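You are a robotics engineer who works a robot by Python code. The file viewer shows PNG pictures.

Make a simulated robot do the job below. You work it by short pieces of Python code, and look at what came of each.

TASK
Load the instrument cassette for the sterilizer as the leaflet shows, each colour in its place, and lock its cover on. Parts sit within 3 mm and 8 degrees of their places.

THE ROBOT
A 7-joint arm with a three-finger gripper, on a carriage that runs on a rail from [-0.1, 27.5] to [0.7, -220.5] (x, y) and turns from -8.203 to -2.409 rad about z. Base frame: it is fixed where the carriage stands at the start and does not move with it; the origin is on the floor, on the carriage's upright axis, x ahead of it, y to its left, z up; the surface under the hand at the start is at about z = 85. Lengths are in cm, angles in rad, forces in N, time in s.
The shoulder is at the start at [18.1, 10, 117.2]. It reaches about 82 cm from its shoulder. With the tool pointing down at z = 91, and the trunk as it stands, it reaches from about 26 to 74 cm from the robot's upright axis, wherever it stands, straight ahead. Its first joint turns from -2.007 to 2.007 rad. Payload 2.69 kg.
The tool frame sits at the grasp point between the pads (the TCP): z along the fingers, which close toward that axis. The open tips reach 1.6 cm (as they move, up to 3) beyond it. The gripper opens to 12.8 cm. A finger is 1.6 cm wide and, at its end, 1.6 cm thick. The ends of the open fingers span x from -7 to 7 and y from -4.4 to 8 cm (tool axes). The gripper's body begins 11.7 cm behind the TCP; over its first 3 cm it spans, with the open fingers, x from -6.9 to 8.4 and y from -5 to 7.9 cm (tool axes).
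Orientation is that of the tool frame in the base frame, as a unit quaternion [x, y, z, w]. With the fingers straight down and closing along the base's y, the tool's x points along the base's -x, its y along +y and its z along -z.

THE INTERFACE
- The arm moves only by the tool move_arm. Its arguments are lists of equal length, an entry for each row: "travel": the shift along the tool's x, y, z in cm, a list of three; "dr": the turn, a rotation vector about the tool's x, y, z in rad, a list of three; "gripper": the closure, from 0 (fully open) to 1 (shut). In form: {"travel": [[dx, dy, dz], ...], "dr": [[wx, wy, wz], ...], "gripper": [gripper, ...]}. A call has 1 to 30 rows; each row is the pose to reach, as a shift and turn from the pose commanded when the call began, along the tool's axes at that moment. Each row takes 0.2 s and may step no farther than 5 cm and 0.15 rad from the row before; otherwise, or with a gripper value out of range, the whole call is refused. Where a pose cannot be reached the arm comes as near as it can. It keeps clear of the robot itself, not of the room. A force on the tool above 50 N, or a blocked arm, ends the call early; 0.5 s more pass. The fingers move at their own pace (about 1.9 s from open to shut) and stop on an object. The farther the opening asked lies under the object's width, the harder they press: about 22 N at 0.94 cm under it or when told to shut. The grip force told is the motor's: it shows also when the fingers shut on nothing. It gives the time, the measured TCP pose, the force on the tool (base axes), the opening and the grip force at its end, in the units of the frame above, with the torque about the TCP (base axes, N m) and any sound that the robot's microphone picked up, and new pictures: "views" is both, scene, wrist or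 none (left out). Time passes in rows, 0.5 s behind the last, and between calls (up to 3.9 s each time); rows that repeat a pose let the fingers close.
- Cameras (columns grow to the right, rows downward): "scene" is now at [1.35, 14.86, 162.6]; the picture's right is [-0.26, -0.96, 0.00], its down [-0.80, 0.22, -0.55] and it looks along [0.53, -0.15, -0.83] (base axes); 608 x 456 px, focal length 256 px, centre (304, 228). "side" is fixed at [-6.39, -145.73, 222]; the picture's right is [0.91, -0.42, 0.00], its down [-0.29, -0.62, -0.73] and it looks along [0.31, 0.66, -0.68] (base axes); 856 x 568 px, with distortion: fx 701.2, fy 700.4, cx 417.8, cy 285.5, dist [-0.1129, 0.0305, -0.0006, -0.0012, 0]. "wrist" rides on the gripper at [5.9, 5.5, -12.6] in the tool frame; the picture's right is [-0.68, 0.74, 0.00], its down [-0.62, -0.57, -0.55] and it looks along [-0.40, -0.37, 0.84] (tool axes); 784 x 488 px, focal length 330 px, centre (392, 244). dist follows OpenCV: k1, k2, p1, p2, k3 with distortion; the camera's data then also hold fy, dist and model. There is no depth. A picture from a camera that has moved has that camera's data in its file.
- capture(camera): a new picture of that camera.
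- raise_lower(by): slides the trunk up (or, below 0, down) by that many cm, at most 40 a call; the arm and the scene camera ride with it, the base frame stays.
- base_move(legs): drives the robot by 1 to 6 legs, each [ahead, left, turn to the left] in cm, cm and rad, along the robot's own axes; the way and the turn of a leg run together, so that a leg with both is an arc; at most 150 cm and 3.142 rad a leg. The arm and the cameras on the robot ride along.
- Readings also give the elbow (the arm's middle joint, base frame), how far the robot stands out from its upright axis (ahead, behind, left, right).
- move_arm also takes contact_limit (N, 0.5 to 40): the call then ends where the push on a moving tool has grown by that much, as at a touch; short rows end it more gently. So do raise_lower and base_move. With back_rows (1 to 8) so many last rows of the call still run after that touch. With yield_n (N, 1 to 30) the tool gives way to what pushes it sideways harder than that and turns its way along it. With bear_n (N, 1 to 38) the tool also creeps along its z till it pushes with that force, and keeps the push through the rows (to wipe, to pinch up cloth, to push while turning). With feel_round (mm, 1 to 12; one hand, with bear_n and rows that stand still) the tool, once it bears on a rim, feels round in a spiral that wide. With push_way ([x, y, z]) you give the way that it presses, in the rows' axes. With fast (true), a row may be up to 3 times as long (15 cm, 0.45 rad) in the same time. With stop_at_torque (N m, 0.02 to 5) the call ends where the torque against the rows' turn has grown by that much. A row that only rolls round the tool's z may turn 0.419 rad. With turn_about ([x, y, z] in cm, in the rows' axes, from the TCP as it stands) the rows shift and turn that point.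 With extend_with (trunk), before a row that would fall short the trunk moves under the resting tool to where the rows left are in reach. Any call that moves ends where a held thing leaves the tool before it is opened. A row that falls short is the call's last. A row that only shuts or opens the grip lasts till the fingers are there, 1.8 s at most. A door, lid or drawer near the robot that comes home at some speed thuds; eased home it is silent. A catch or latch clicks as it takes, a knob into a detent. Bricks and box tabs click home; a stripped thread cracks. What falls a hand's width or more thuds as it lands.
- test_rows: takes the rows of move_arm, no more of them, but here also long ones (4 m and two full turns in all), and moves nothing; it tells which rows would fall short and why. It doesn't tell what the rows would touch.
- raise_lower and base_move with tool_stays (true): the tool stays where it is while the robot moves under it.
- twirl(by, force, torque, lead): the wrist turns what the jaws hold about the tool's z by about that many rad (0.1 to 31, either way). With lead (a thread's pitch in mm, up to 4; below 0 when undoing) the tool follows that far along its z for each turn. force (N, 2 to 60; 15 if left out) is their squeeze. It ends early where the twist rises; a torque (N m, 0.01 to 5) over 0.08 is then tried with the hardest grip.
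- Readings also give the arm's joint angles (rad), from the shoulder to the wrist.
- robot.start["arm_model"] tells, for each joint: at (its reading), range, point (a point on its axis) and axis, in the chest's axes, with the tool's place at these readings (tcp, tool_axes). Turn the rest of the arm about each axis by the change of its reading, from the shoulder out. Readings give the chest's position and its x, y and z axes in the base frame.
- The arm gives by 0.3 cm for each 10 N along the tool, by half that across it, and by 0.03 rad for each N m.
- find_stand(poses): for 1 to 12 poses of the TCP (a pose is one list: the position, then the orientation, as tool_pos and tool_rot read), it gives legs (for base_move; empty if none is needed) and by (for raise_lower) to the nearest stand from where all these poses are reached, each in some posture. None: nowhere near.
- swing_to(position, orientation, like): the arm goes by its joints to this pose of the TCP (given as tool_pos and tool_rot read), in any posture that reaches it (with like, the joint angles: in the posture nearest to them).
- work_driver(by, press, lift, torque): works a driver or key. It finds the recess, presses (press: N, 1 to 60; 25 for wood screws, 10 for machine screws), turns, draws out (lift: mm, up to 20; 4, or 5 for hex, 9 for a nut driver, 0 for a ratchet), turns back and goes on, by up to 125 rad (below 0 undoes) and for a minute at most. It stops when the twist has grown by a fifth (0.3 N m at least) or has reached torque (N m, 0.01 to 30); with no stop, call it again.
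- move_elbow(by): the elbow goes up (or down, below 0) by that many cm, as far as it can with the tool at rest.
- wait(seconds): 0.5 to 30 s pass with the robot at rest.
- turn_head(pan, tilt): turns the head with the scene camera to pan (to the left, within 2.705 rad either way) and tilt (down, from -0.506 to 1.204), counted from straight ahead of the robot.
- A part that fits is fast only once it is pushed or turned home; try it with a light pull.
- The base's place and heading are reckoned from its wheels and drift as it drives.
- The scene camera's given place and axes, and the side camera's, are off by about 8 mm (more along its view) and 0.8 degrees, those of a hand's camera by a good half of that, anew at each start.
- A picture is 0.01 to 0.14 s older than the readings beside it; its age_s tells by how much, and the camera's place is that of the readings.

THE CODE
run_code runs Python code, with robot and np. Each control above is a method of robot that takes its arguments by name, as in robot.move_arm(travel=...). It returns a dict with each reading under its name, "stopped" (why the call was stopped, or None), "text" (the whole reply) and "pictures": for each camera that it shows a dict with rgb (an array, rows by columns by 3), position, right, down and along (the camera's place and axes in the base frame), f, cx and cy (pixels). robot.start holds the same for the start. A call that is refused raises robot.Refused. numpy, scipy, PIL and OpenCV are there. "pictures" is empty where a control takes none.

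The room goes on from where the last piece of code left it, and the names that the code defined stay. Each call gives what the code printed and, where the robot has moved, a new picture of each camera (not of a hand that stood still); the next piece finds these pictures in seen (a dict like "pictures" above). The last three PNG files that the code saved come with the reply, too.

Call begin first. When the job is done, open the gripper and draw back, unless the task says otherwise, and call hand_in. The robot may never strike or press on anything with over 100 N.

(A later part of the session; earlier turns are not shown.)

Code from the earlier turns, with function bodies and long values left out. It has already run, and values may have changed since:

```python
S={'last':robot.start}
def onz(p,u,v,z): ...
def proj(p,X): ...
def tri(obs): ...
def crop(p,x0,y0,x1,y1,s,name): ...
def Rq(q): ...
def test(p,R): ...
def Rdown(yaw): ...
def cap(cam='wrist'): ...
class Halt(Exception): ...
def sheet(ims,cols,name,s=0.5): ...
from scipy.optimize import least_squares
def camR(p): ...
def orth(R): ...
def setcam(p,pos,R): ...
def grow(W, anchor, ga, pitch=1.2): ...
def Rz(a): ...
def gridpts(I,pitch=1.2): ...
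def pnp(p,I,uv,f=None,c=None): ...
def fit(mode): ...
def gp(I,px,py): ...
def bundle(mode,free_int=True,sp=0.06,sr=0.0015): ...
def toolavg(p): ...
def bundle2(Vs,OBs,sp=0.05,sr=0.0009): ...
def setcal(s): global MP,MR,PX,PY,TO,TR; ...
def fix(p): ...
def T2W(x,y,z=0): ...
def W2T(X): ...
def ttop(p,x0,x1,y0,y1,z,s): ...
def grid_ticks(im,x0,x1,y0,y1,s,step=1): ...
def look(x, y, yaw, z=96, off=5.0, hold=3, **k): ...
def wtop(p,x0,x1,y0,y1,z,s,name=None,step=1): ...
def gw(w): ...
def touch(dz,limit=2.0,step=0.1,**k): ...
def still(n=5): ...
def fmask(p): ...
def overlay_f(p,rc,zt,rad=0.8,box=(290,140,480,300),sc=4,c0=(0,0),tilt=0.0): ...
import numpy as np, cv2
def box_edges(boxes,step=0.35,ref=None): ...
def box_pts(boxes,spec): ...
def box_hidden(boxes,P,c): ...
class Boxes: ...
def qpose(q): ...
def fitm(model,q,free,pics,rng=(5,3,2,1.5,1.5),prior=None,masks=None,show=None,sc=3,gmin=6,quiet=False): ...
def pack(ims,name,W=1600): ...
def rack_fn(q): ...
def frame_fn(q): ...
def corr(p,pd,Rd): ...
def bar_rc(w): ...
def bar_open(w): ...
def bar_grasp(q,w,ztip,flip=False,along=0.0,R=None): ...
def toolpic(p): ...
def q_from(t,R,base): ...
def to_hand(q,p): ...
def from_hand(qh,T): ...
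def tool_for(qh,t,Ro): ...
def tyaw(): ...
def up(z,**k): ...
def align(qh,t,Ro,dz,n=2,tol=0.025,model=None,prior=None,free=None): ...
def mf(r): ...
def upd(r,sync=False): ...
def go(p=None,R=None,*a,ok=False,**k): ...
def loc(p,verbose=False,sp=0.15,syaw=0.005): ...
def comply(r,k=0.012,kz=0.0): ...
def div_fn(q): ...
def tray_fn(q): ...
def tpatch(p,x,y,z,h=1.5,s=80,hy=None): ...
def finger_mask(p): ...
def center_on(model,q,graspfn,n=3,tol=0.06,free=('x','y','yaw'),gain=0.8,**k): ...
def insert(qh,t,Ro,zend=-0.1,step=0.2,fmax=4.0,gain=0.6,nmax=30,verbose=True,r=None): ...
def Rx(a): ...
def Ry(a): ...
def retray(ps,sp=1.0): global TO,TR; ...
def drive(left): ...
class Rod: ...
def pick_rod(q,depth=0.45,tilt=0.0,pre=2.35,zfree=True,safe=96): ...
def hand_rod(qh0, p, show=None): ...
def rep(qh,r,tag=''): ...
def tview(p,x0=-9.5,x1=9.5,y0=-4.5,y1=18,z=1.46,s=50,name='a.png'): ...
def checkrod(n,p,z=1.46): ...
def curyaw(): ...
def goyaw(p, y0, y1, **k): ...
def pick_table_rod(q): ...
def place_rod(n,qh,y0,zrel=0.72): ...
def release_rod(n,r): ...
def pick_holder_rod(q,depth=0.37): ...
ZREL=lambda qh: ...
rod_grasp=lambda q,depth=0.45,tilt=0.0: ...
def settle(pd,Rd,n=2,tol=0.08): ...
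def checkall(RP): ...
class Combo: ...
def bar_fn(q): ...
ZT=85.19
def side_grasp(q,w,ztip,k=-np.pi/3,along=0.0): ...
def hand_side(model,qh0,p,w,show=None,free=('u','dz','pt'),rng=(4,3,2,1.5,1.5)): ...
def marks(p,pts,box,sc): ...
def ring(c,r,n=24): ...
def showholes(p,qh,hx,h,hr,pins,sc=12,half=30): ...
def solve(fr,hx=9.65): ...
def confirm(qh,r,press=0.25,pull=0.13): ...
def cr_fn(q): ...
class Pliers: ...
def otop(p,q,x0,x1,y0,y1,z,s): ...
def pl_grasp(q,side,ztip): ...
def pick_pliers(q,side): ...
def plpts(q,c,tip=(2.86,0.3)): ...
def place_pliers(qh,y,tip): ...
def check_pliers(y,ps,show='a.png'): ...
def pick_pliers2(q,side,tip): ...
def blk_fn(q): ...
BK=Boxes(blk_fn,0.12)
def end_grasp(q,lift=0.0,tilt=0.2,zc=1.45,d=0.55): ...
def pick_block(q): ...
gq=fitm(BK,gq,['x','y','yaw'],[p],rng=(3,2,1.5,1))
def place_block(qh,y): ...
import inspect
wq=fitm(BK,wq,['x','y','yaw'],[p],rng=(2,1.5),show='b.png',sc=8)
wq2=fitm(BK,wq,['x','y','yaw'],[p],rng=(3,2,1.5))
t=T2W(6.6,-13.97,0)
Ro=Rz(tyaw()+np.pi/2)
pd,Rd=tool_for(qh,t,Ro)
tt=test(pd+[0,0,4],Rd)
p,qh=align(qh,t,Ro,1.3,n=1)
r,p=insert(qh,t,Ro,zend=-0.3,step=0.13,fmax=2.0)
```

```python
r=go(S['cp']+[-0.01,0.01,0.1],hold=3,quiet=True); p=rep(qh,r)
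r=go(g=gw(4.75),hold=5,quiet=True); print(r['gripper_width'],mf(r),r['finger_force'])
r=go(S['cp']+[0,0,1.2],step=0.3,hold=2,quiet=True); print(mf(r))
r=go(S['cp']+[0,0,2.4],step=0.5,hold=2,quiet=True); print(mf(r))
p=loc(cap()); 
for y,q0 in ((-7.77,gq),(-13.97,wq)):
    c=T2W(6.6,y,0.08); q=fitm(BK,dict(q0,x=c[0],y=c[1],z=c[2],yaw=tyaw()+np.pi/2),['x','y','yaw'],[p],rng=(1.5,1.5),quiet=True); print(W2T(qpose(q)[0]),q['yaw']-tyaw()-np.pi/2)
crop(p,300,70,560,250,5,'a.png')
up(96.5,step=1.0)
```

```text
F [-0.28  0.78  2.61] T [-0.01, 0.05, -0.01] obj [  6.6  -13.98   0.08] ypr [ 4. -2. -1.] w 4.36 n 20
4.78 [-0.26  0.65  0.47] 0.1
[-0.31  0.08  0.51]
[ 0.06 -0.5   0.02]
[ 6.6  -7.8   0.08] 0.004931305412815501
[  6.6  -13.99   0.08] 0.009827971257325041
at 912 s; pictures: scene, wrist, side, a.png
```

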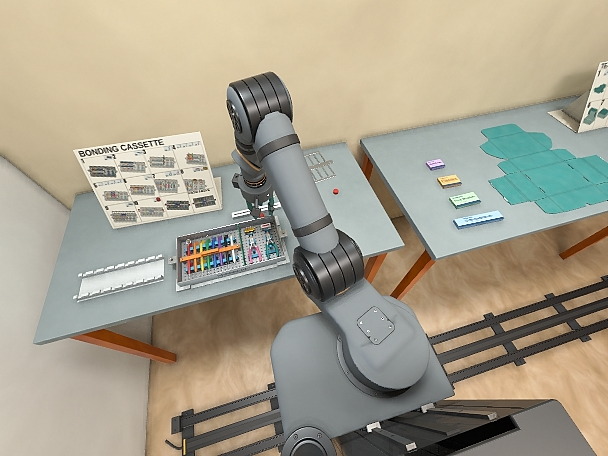

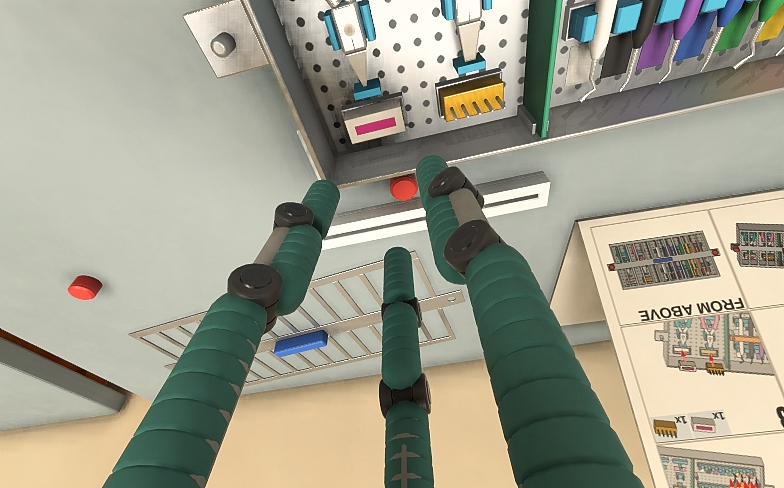

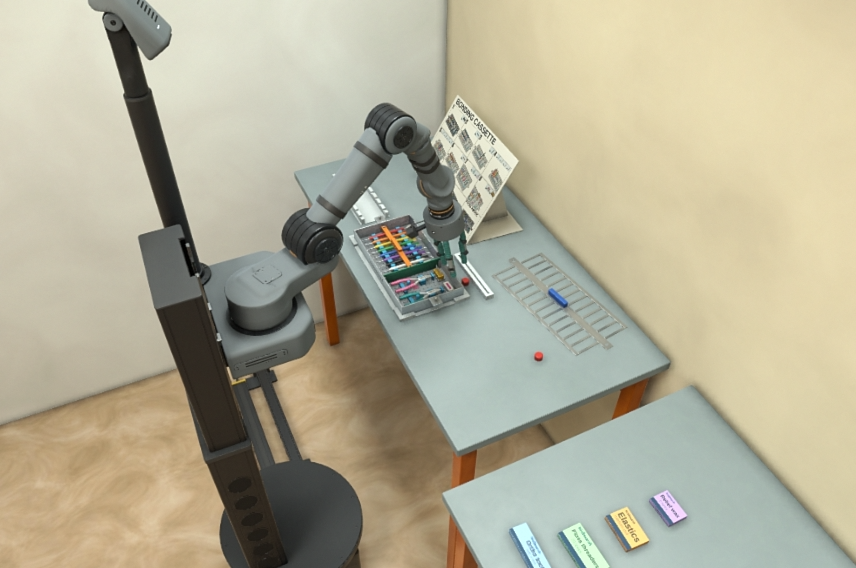

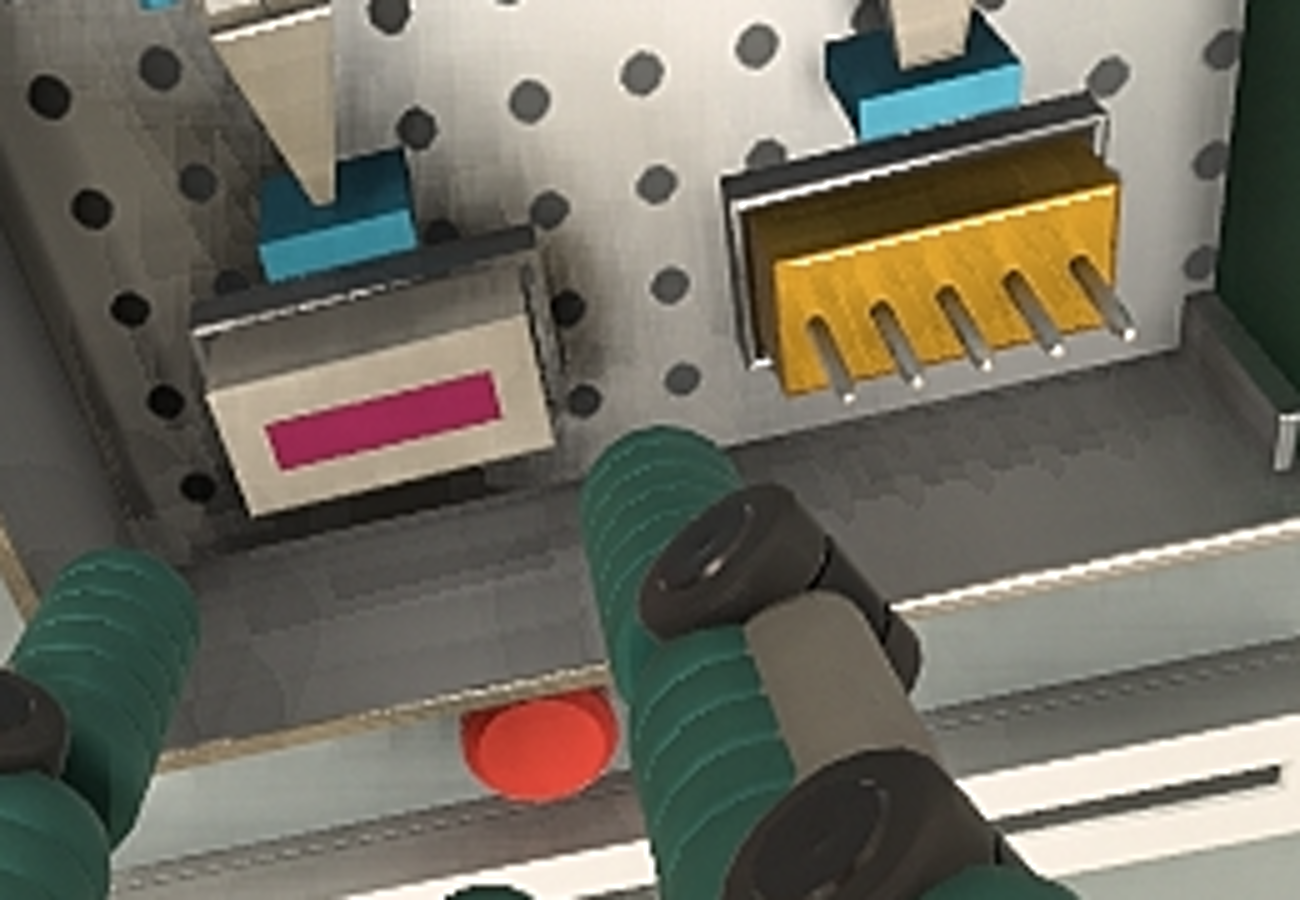

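```python
print(robot.start['arm_model'])
cq=dict(x=85,y=-36.5,z=ZT,yaw=np.pi/2+0.14,L=7,w=1.2,h=1.6)
for tilt in (0.4,0.5,0.6,0.7):
    pg,Rg=end_grasp(cq,0,tilt=tilt,zc=1.3); print(tilt,pg,test(pg,Rg)[:400])
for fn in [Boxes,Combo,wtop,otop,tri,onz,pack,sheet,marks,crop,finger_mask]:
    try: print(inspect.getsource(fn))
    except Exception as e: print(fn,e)
```

```text
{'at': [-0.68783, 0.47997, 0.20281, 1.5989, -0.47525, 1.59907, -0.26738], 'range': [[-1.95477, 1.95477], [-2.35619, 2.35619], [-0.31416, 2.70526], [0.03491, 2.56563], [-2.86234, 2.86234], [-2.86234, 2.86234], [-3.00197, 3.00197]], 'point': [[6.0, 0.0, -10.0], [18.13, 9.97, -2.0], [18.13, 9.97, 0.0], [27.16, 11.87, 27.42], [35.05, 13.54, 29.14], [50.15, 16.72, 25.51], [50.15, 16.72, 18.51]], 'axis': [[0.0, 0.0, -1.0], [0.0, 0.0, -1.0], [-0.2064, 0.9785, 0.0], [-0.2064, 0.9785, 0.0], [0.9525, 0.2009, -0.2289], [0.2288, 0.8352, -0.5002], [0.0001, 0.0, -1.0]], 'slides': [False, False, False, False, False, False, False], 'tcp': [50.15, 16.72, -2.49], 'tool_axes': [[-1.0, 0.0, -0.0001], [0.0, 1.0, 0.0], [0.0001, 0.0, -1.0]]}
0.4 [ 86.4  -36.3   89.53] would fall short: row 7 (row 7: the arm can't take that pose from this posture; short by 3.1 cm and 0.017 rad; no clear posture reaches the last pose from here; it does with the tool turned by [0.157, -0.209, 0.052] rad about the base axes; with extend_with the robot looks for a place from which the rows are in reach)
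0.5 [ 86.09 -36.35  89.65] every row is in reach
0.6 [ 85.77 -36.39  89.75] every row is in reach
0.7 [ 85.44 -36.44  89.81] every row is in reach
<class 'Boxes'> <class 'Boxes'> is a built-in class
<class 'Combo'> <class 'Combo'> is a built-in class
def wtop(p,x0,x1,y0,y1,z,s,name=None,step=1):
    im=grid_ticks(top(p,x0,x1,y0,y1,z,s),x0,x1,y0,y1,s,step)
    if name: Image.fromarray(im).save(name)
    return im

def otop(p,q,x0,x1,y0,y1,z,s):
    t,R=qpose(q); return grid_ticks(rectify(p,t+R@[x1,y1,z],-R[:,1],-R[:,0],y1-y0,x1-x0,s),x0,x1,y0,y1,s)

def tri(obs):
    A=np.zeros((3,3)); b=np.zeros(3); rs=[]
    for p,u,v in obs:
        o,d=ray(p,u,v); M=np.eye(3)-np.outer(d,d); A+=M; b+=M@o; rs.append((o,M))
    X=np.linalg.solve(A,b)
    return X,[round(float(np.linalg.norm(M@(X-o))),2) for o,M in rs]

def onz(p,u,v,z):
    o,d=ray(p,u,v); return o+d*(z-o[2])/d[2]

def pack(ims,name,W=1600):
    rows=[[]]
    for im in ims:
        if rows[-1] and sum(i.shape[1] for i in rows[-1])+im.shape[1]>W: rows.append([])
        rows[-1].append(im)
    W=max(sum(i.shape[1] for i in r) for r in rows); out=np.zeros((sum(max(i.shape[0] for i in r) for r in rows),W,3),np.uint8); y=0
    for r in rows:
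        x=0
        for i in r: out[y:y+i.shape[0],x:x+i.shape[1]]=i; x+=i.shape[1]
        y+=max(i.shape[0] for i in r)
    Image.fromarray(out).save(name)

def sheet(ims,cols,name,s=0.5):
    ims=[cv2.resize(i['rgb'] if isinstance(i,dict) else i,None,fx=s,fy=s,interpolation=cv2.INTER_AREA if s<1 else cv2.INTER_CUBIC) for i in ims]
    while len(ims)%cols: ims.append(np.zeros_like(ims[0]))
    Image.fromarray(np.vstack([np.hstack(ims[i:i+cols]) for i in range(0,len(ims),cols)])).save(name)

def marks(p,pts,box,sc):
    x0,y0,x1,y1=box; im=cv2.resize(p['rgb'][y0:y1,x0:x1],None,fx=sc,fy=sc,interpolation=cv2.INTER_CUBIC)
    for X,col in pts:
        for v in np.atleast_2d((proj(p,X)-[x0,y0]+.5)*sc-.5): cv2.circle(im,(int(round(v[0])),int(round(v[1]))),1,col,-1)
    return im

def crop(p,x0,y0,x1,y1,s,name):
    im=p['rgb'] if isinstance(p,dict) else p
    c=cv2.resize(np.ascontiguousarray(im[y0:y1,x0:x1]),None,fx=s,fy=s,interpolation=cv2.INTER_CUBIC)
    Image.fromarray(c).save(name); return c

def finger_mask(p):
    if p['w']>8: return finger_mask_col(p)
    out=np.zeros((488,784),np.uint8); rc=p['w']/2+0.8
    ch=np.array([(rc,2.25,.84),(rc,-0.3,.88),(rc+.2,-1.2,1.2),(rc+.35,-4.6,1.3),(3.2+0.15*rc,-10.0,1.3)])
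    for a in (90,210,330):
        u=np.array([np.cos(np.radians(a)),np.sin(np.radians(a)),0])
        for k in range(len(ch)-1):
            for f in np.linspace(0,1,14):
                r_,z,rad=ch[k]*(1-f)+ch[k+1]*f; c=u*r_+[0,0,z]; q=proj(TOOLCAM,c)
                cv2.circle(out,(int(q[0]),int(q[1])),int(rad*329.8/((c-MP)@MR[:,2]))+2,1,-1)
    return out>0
at 912 s; pictures: scene, wrist, side
```

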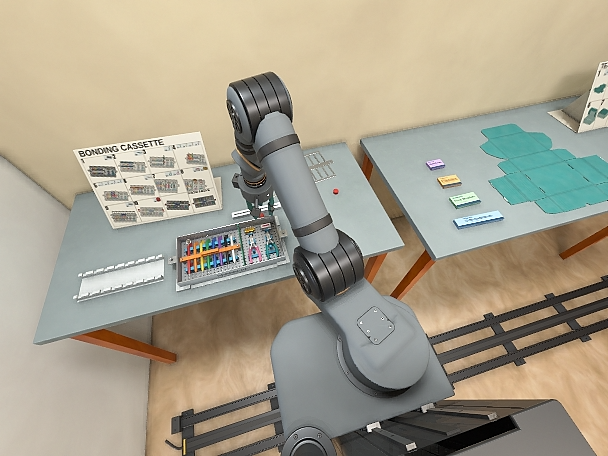

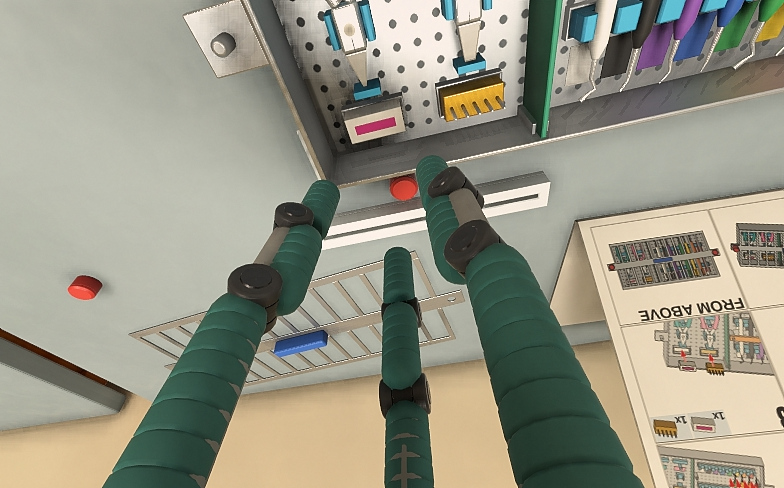

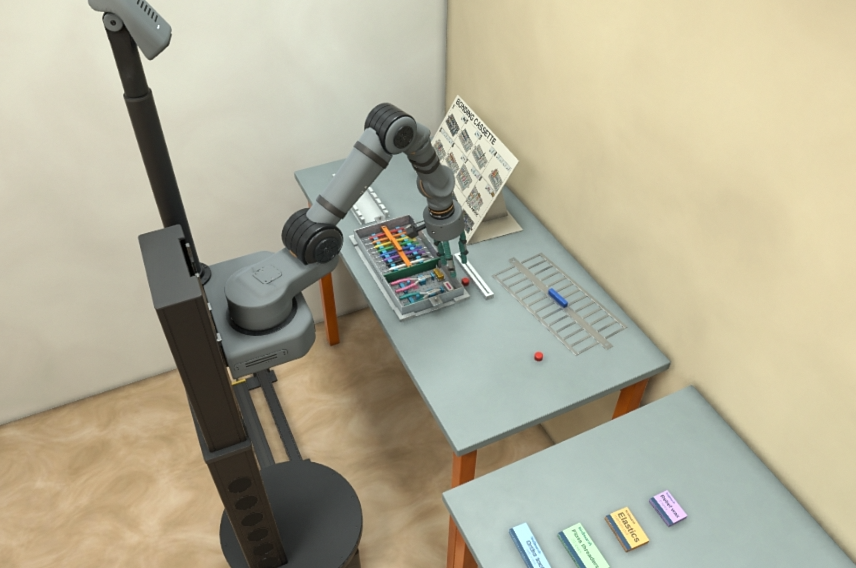

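```python
def Rt(tilt,yaw,az=0.0): return Rz(az)@Ry(-tilt)@Rz(-az)@Rdown(yaw)
def tgo(p,R,**k):
    tt=test(p,R)
    if 'every row' not in tt: print(p,tt[:300]); raise Halt('reach')
    k.setdefault('quiet',True); return go(p,R,**k)
CP=[]
tgo([76,-36.5,97],Rt(0.35,0.8),step=2.5,ang=0.08,hold=3); CP.append(fix(cap()))
tgo([80,-36.5,97],Rt(0.55,-0.75),step=2.5,ang=0.1,hold=3); CP.append(fix(cap())); print(S['last']['joint angles'])
tgo([82,-36.5,97],Rt(0.62,-2.2),step=2.5,ang=0.1,hold=3); CP.append(fix(cap())); print(S['last']['joint angles'])
sheet(CP[:2],2,'a.png',1.0)
wtop(CP[2],70,100,-60,-12,ZT+0.2,30,'b.png',step=2);
```

```text
[-0.237, 0.335, 1.04, 1.407, 0.309, 0.182, 0.265]
[-0.333, 0.463, 1.079, 1.34, 0.616, 0.152, 1.4]
at 922 s; pictures: scene, wrist, side, a.png, b.png
```

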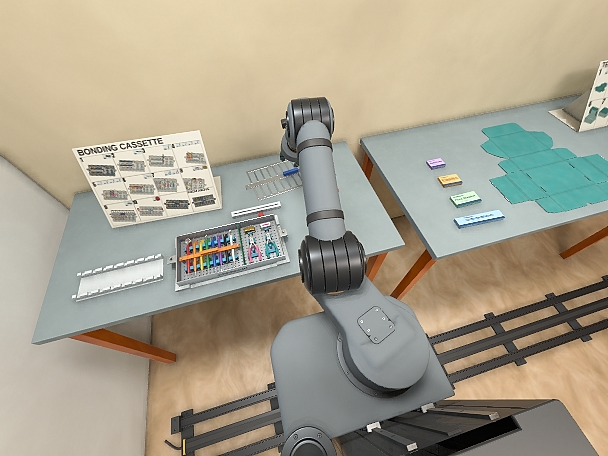

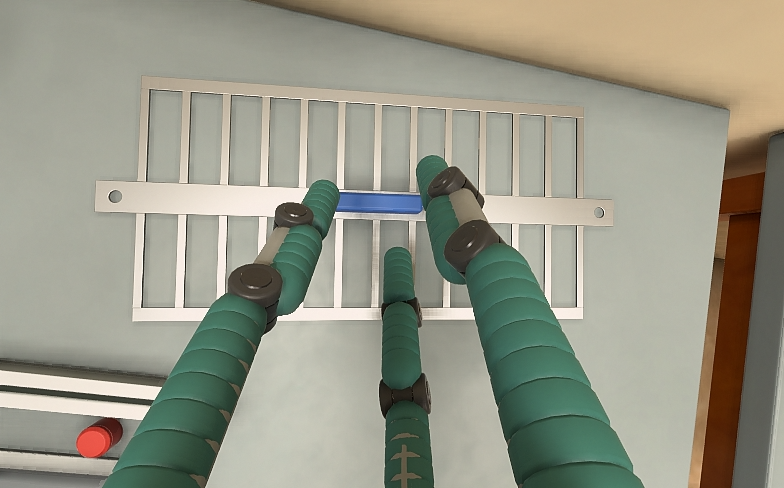

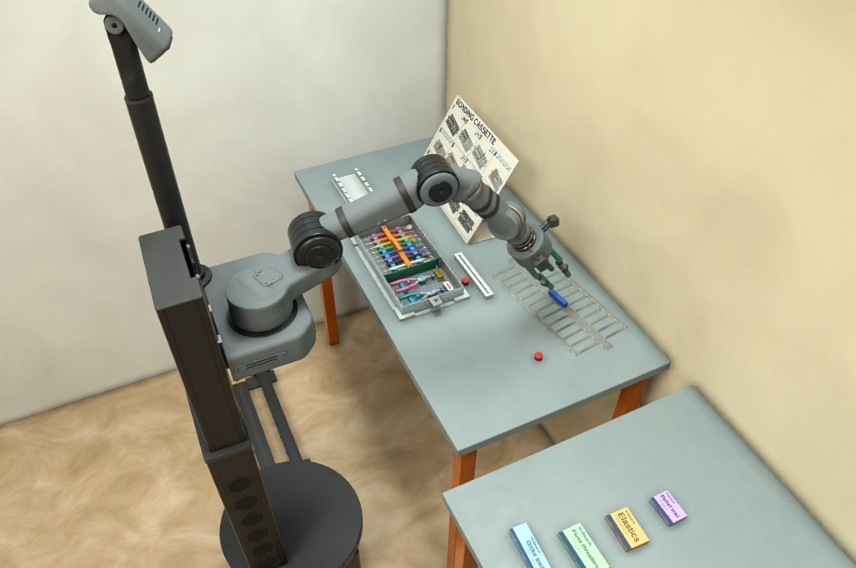

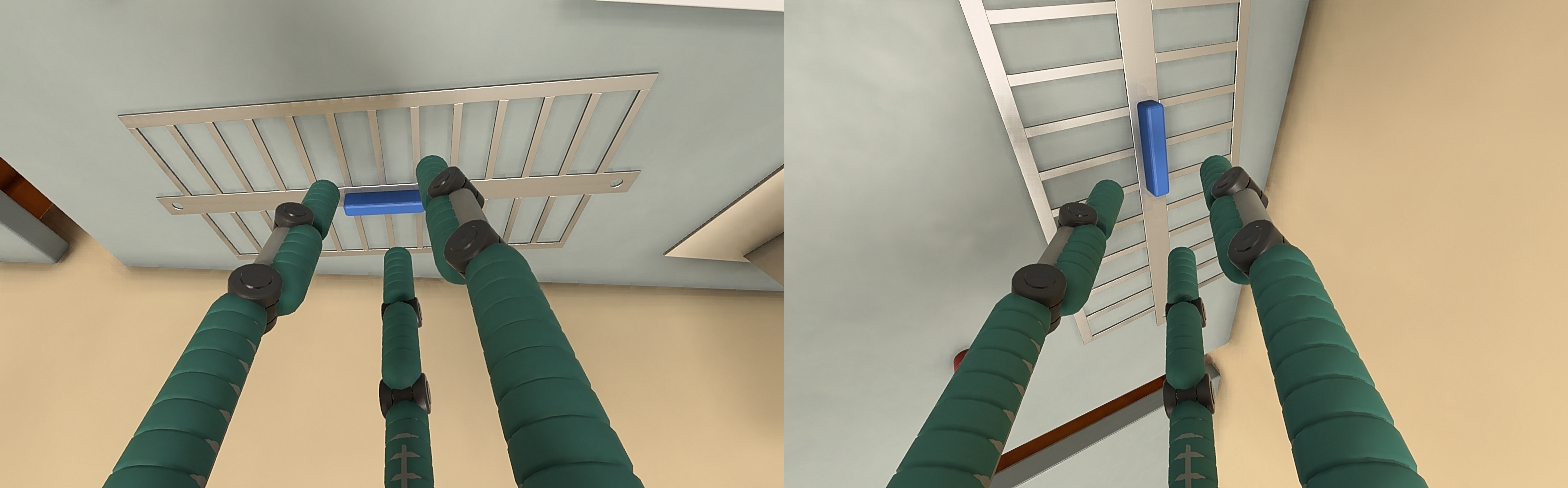

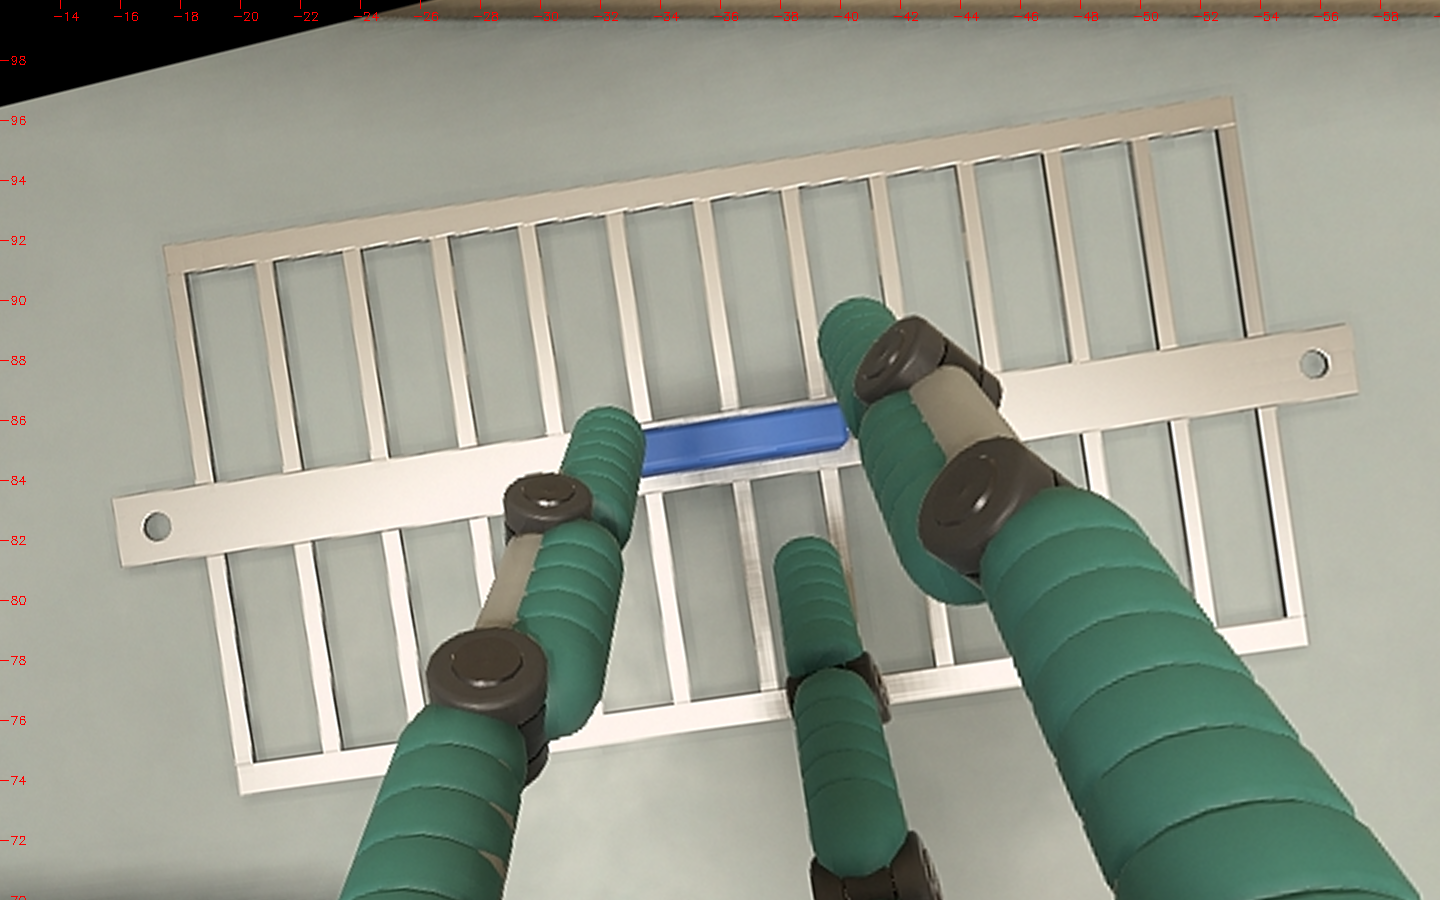

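```python
print(vars(BK)); 
tgo([84,-36.5,92.5],Rt(0.62,-2.2),g=0,step=1.5,ang=0.1,hold=8); CP.append(fix(cap())); print(S['last']['joint angles'])
tgo([83,-29,92.5],Rt(0.62,-2.2),step=1.5,ang=0.1,hold=3); CP.append(fix(cap()))
tgo([83,-44,92.5],Rt(0.62,-2.2),step=1.5,ang=0.1,hold=3); CP.append(fix(cap()))
ims=[]
for p in CP:
    u,v=proj(p,np.array([85.15,-36.5,ZT+0.8])).astype(int); ims.append(crop(p,max(u-90,0),max(v-60,0),u+90,v+60,4,'a.png'))
pack(ims,'a.png')
```

```text
{'fn': <function blk_fn at 0x7fcf5445d080>, 'step': 0.12, 'spec': array([[0.  , 0.  , 0.02, 0.  , 0.  ],
       [0.  , 0.  , 0.05, 0.  , 0.  ],
       [0.  , 0.  , 0.08, 0.  , 0.  ],
       ...,
       [0.  , 2.  , 1.  , 1.  , 0.82],
       [0.  , 2.  , 1.  , 1.  , 0.89],
       [0.  , 2.  , 1.  , 1.  , 0.96]], shape=(228, 5))}
[-0.276, 0.38, 1.25, 1.152, 0.457, 0.159, 1.576]
at 929 s; pictures: scene, wrist, side, a.png
```

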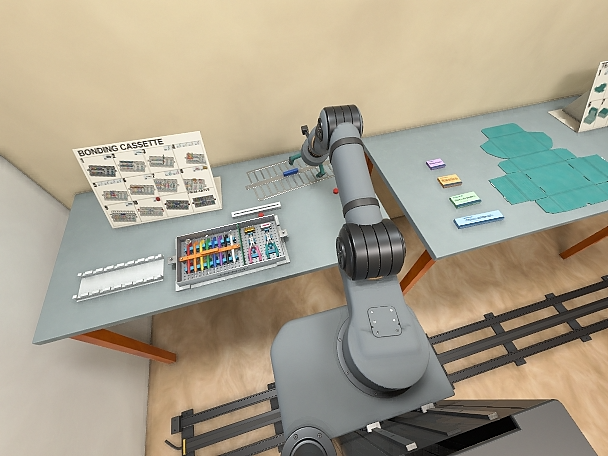

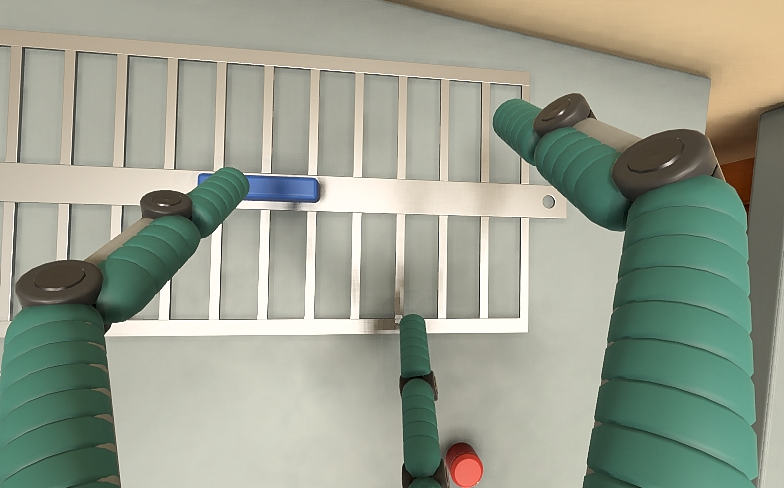

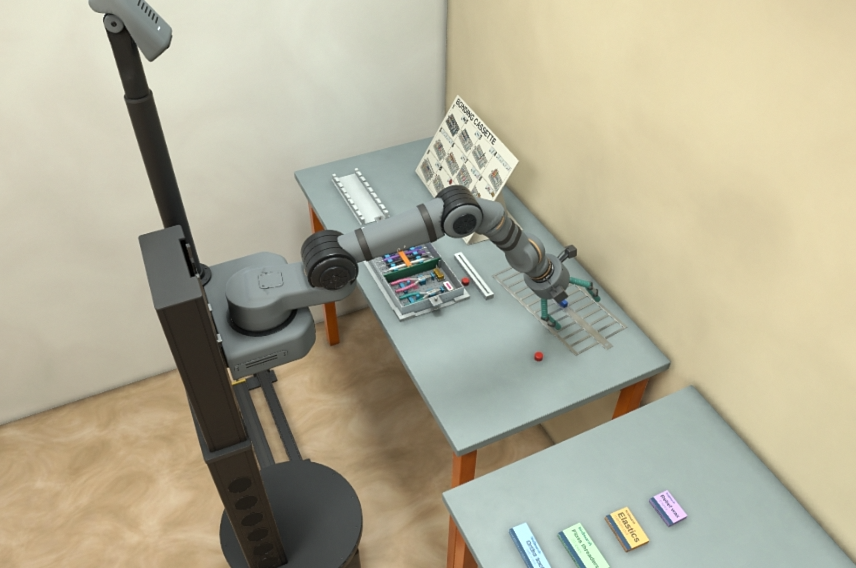

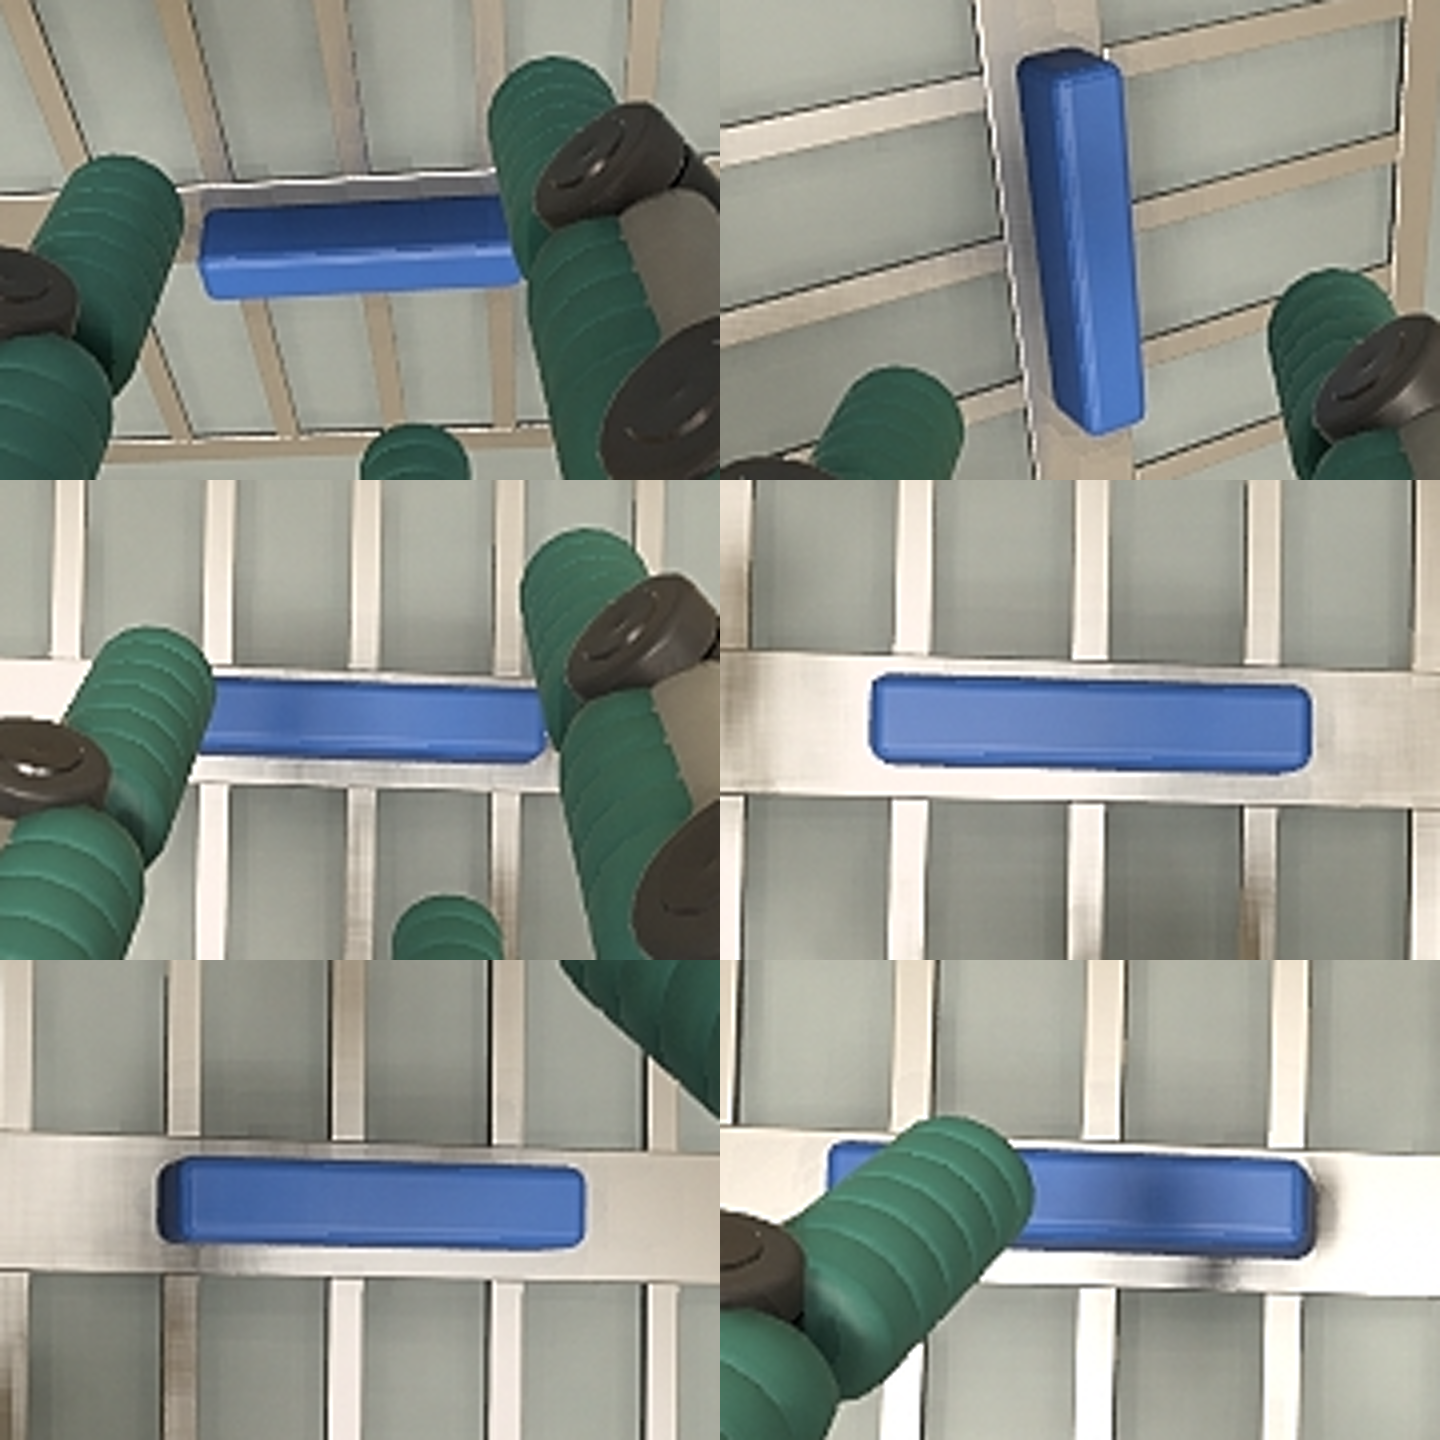

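```python
up(96,step=1.5)
class Cover:
    def pts(s,q,c,vis=False):
        Lh,Wh,rw,bw,sw,SL,th,hs,hr=[q[k] for k in('Lh','Wh','rw','bw','sw','SL','th','hs','hr')]
        P=[];T=[]
        def seg(a,b,n):
            a=np.array(a,float);b=np.array(b,float); f=(np.arange(n)+.5)/n; P.append(np.c_[a+f[:,None]*(b-a),np.full(n,th)]); d=(b-a)/np.linalg.norm(b-a); T.append(np.tile(np.r_[d,0],(n,1)))
        xs=np.linspace(-Lh+bw/2,Lh-bw/2,13)
        for sg in(1,-1):
            seg([-Lh,sg*Wh],[Lh,sg*Wh],60)
            for i in range(12):
                seg([xs[i]+bw/2+.3,sg*(Wh-rw)],[xs[i+1]-bw/2-.3,sg*(Wh-rw)],3); seg([xs[i]+bw/2+.3,sg*sw],[xs[i+1]-bw/2-.3,sg*sw],3)
            for x in xs:
                for e in(1,-1): seg([x+e*bw/2,sg*(sw+.3)],[x+e*bw/2,sg*(Wh-rw-.3)],6)
            for e in(1,-1): seg([e*(Lh+.3),sg*sw],[e*(SL-.2),sg*sw],6)
            seg([sg*SL,-sw+.2],[sg*SL,sw-.2],6)
            a=np.arange(16)*np.pi/8; P.append(np.c_[sg*hs+hr*np.cos(a),hr*np.sin(a),np.full(16,th)]); T.append(np.c_[-np.sin(a),np.cos(a),0*a])
        P=np.vstack(P);T=np.vstack(T)
        return (P,T,~box_hidden([([-3.7,-.9,th+.01],[3.7,.9,th+1.8])],P,c)) if vis else (P,T)
CV=Cover()
cq=dict(x=85.17,y=-36.52,z=ZT,yaw=np.pi/2+0.1405,Lh=17.95,Wh=9.2,rw=1.0,bw=0.6,sw=1.2,SL=20.8,th=0.2,hs=19.5,hr=0.48)
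for p in CP: p.setdefault('w',0)
print([p['w'] for p in CP])
cq=fitm(CV,cq,['x','y','yaw','Lh','Wh','rw','bw','sw','SL','th','hs','hr'],CP,rng=(3,2,1.5))
for p in CP: fitm(CV,cq,['x','y','z','yaw','pitch','roll'],[p],rng=(2,1.5))
fitm(CV,cq,['x','y','yaw'],[CP[3]],rng=(2,1.5),show='b.png',sc=2)
# handle
def blue(p):
    im=p['rgb'].astype(np.float32); s=cv2.resize(im[...,2]-im[...,0],None,fx=4,fy=4,interpolation=cv2.INTER_CUBIC); m=(s>32).astype(np.uint8)
    n,l,st,_=cv2.connectedComponentsWithStats(m); c=proj(p,np.array([cq['x'],cq['y'],ZT+1]))*4; k=l[int(c[1]),int(c[0])]; v,u=np.where(l==k); return (np.c_[u,v]+.5)/4-.5
D=np.c_[np.cos(np.arange(72)*np.pi/36),np.sin(np.arange(72)*np.pi/36)]
HP=[CP[1],CP[3],CP[4]]; sup=[(blue(p)@D.T).max(0) for p in HP]
qs=[fitm(CV,cq,['x','y','yaw'],[p],rng=(2,1.5),quiet=True) for p in HP]
sph=np.random.default_rng(0).normal(size=(400,3)); sph/=np.linalg.norm(sph,axis=1,keepdims=True)
def hres(x):
    L,w,h,r,dx,dy=x; out=[]
    C=np.array([[a*(L/2-r)+dx,b*(w/2-r)+dy,z] for a in(1,-1) for b in(1,-1) for z in(cq['th']+r,h-r)]); X=(C[:,None]+r*sph).reshape(-1,3)
    for p,s_,q in zip(HP,sup,qs):
        t,R=qpose(q); out.append((proj(p,X@R.T+t)@D.T).max(0)-s_)
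    return np.concatenate(out)
s=least_squares(hres,[7,1.4,1.7,0.3,0,0]); print(s.x.round(2),np.abs(s.fun).mean())
```

```text
[4.78, 4.78, 4.78, 12.8, 12.8, 12.8]
{'x': 85.12, 'y': -36.56, 'yaw': 1.7104, 'Lh': 18.11, 'Wh': 9.3, 'rw': 0.98, 'bw': 0.57, 'sw': 1.17, 'SL': 20.99, 'th': 0.02, 'hs': 19.59, 'hr': 0.46} n [483, 264, 487, 466, 401, 466] med 0.30
{'x': 85.12, 'y': -36.57, 'z': 85.19, 'yaw': 1.7103, 'pitch': 0.0002, 'roll': -0.0016} n [482] med 0.18
{'x': 85.14, 'y': -36.61, 'z': 85.18, 'yaw': 1.7127, 'pitch': 0.0012, 'roll': -0.0027} n [264] med 0.15
{'x': 85.19, 'y': -36.52, 'z': 85.16, 'yaw': 1.7103, 'pitch': -0.0004, 'roll': 0.0008} n [489] med 0.15
{'x': 85.11, 'y': -36.64, 'z': 85.17, 'yaw': 1.7097, 'pitch': 0.0003, 'roll': 0.0015} n [479] med 0.14
{'x': 85.11, 'y': -36.55, 'z': 85.12, 'yaw': 1.7103, 'pitch': -0.0005, 'roll': 0.0004} n [396] med 0.13
{'x': 85.13, 'y': -36.56, 'z': 85.2, 'yaw': 1.7094, 'pitch': 0.0005, 'roll': 0.0013} n [466] med 0.14
{'x': 85.1, 'y': -36.64, 'yaw': 1.7097} n [479] med 0.16
[ 6.9   1.41  2.01  0.42 -0.02 -0.01] 0.5393818446874038
at 930 s; pictures: scene, wrist, side, b.png
```

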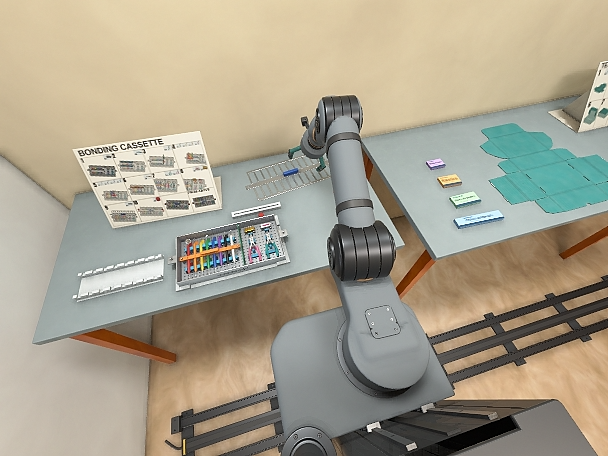

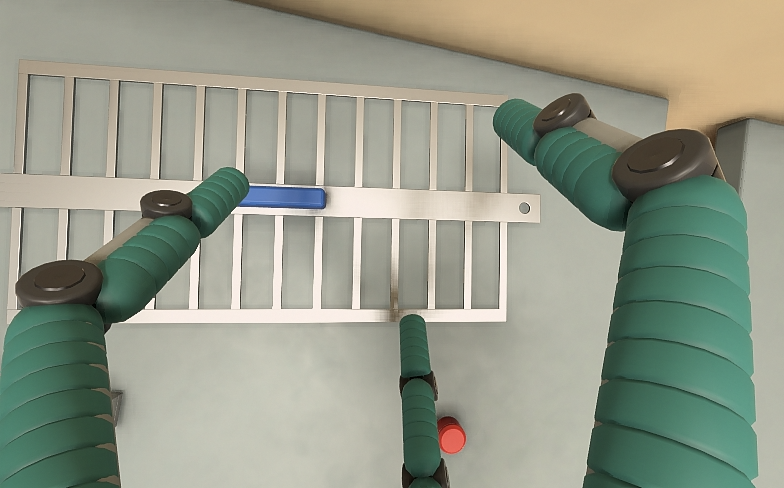

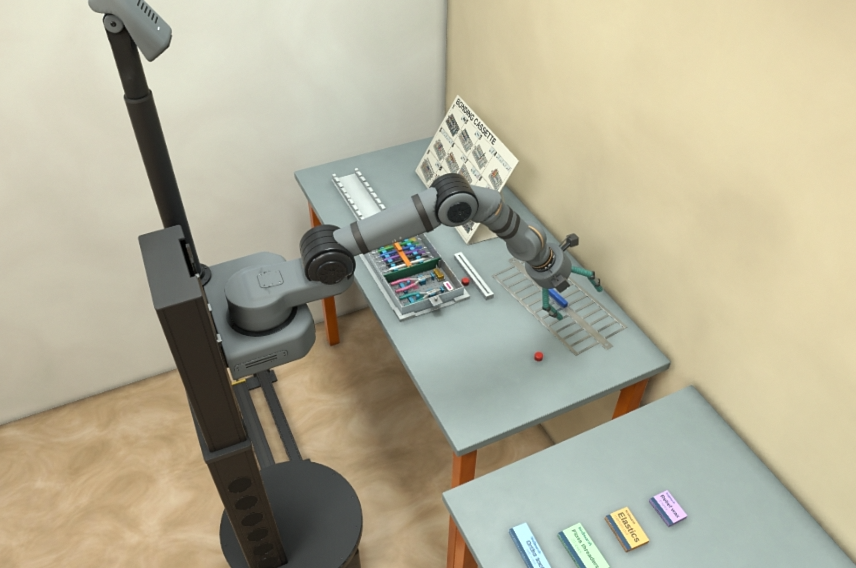

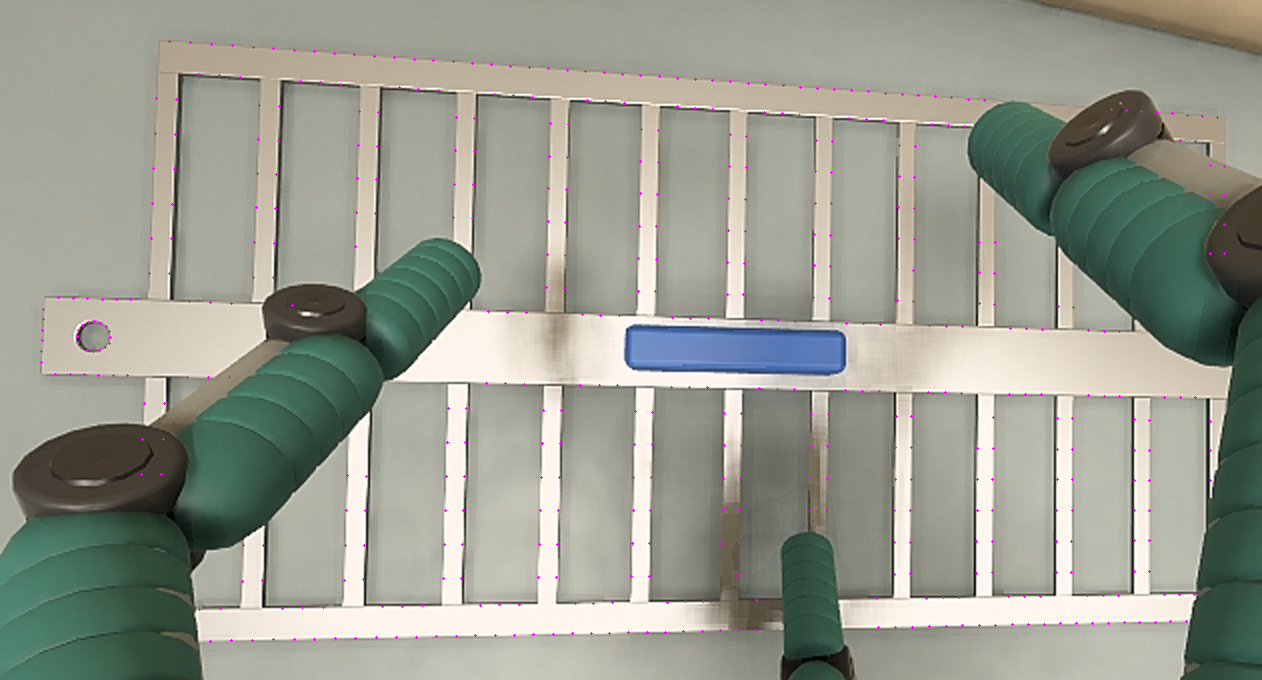

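```python
cq.update(z=cq['z']+cq['th'],th=0.0)
def hgrasp(q,k,lift=0.0,tilt=0.53,zc=1.15,d=0.6,L=6.95,tip=2.65):
    t,Ro=qpose(dict(q,pitch=0,roll=0)); R=Ro@Rx(-tilt)@Rdown(k); n=Ro@Rx(-tilt)@np.array([0,-1.,0]); rc=(L+1.6)/np.sqrt(3)
    return t+[0,0,zc+lift]+n*rc/2-R[:,2]*(tip-d), R
ims=[]
for k in (-np.pi/3,-np.pi,np.pi/3):
    pg,Rg=hgrasp(cq,k); print(k,pg,test(pg,Rg)[:200])
    pv=setcam(dict(CP[0]),pg+Rg@MP,Rg@MR); pv['w']=7.99; im=np.full((488,784,3),200,np.uint8); im[finger_mask(pv)]=(0,120,80)
    t,R=qpose(cq); X=CV.pts(cq,None)[0]@R.T+t; ok=(X-pv['position'])@camR(pv)[:,2]>1
    for u,v in proj(pv,X[ok]): cv2.circle(im,(int(u),int(v)),1,(255,0,0),-1)
    print(' holes',proj(pv,np.array([[19.59,0,0],[-19.59,0,0]])@R.T+t).round(0).tolist(),'cam',pv['position']-t)
    ims.append(im)
sheet(ims,2,'a.png',0.8)
```

```text
-1.0471975511965976 [ 86.2  -36.41  89.38] every row is in reach
 holes [[832.0, 46.0], [29.0, 230.0]] cam [-12.27   0.49  11.1 ]
-3.141592653589793 [ 86.2  -36.41  89.38] every row is in reach
 holes [[-98.0, -129.0], [524.0, 388.0]] cam [-1.06  5.62 18.02]
1.0471975511965976 [ 86.2  -36.41  89.38] every row is in reach
 holes [[354.0, 410.0], [748.0, -479.0]] cam [-2.41 -8.32 16.1 ]
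at 930 s; pictures: scene, wrist, side, a.png
```

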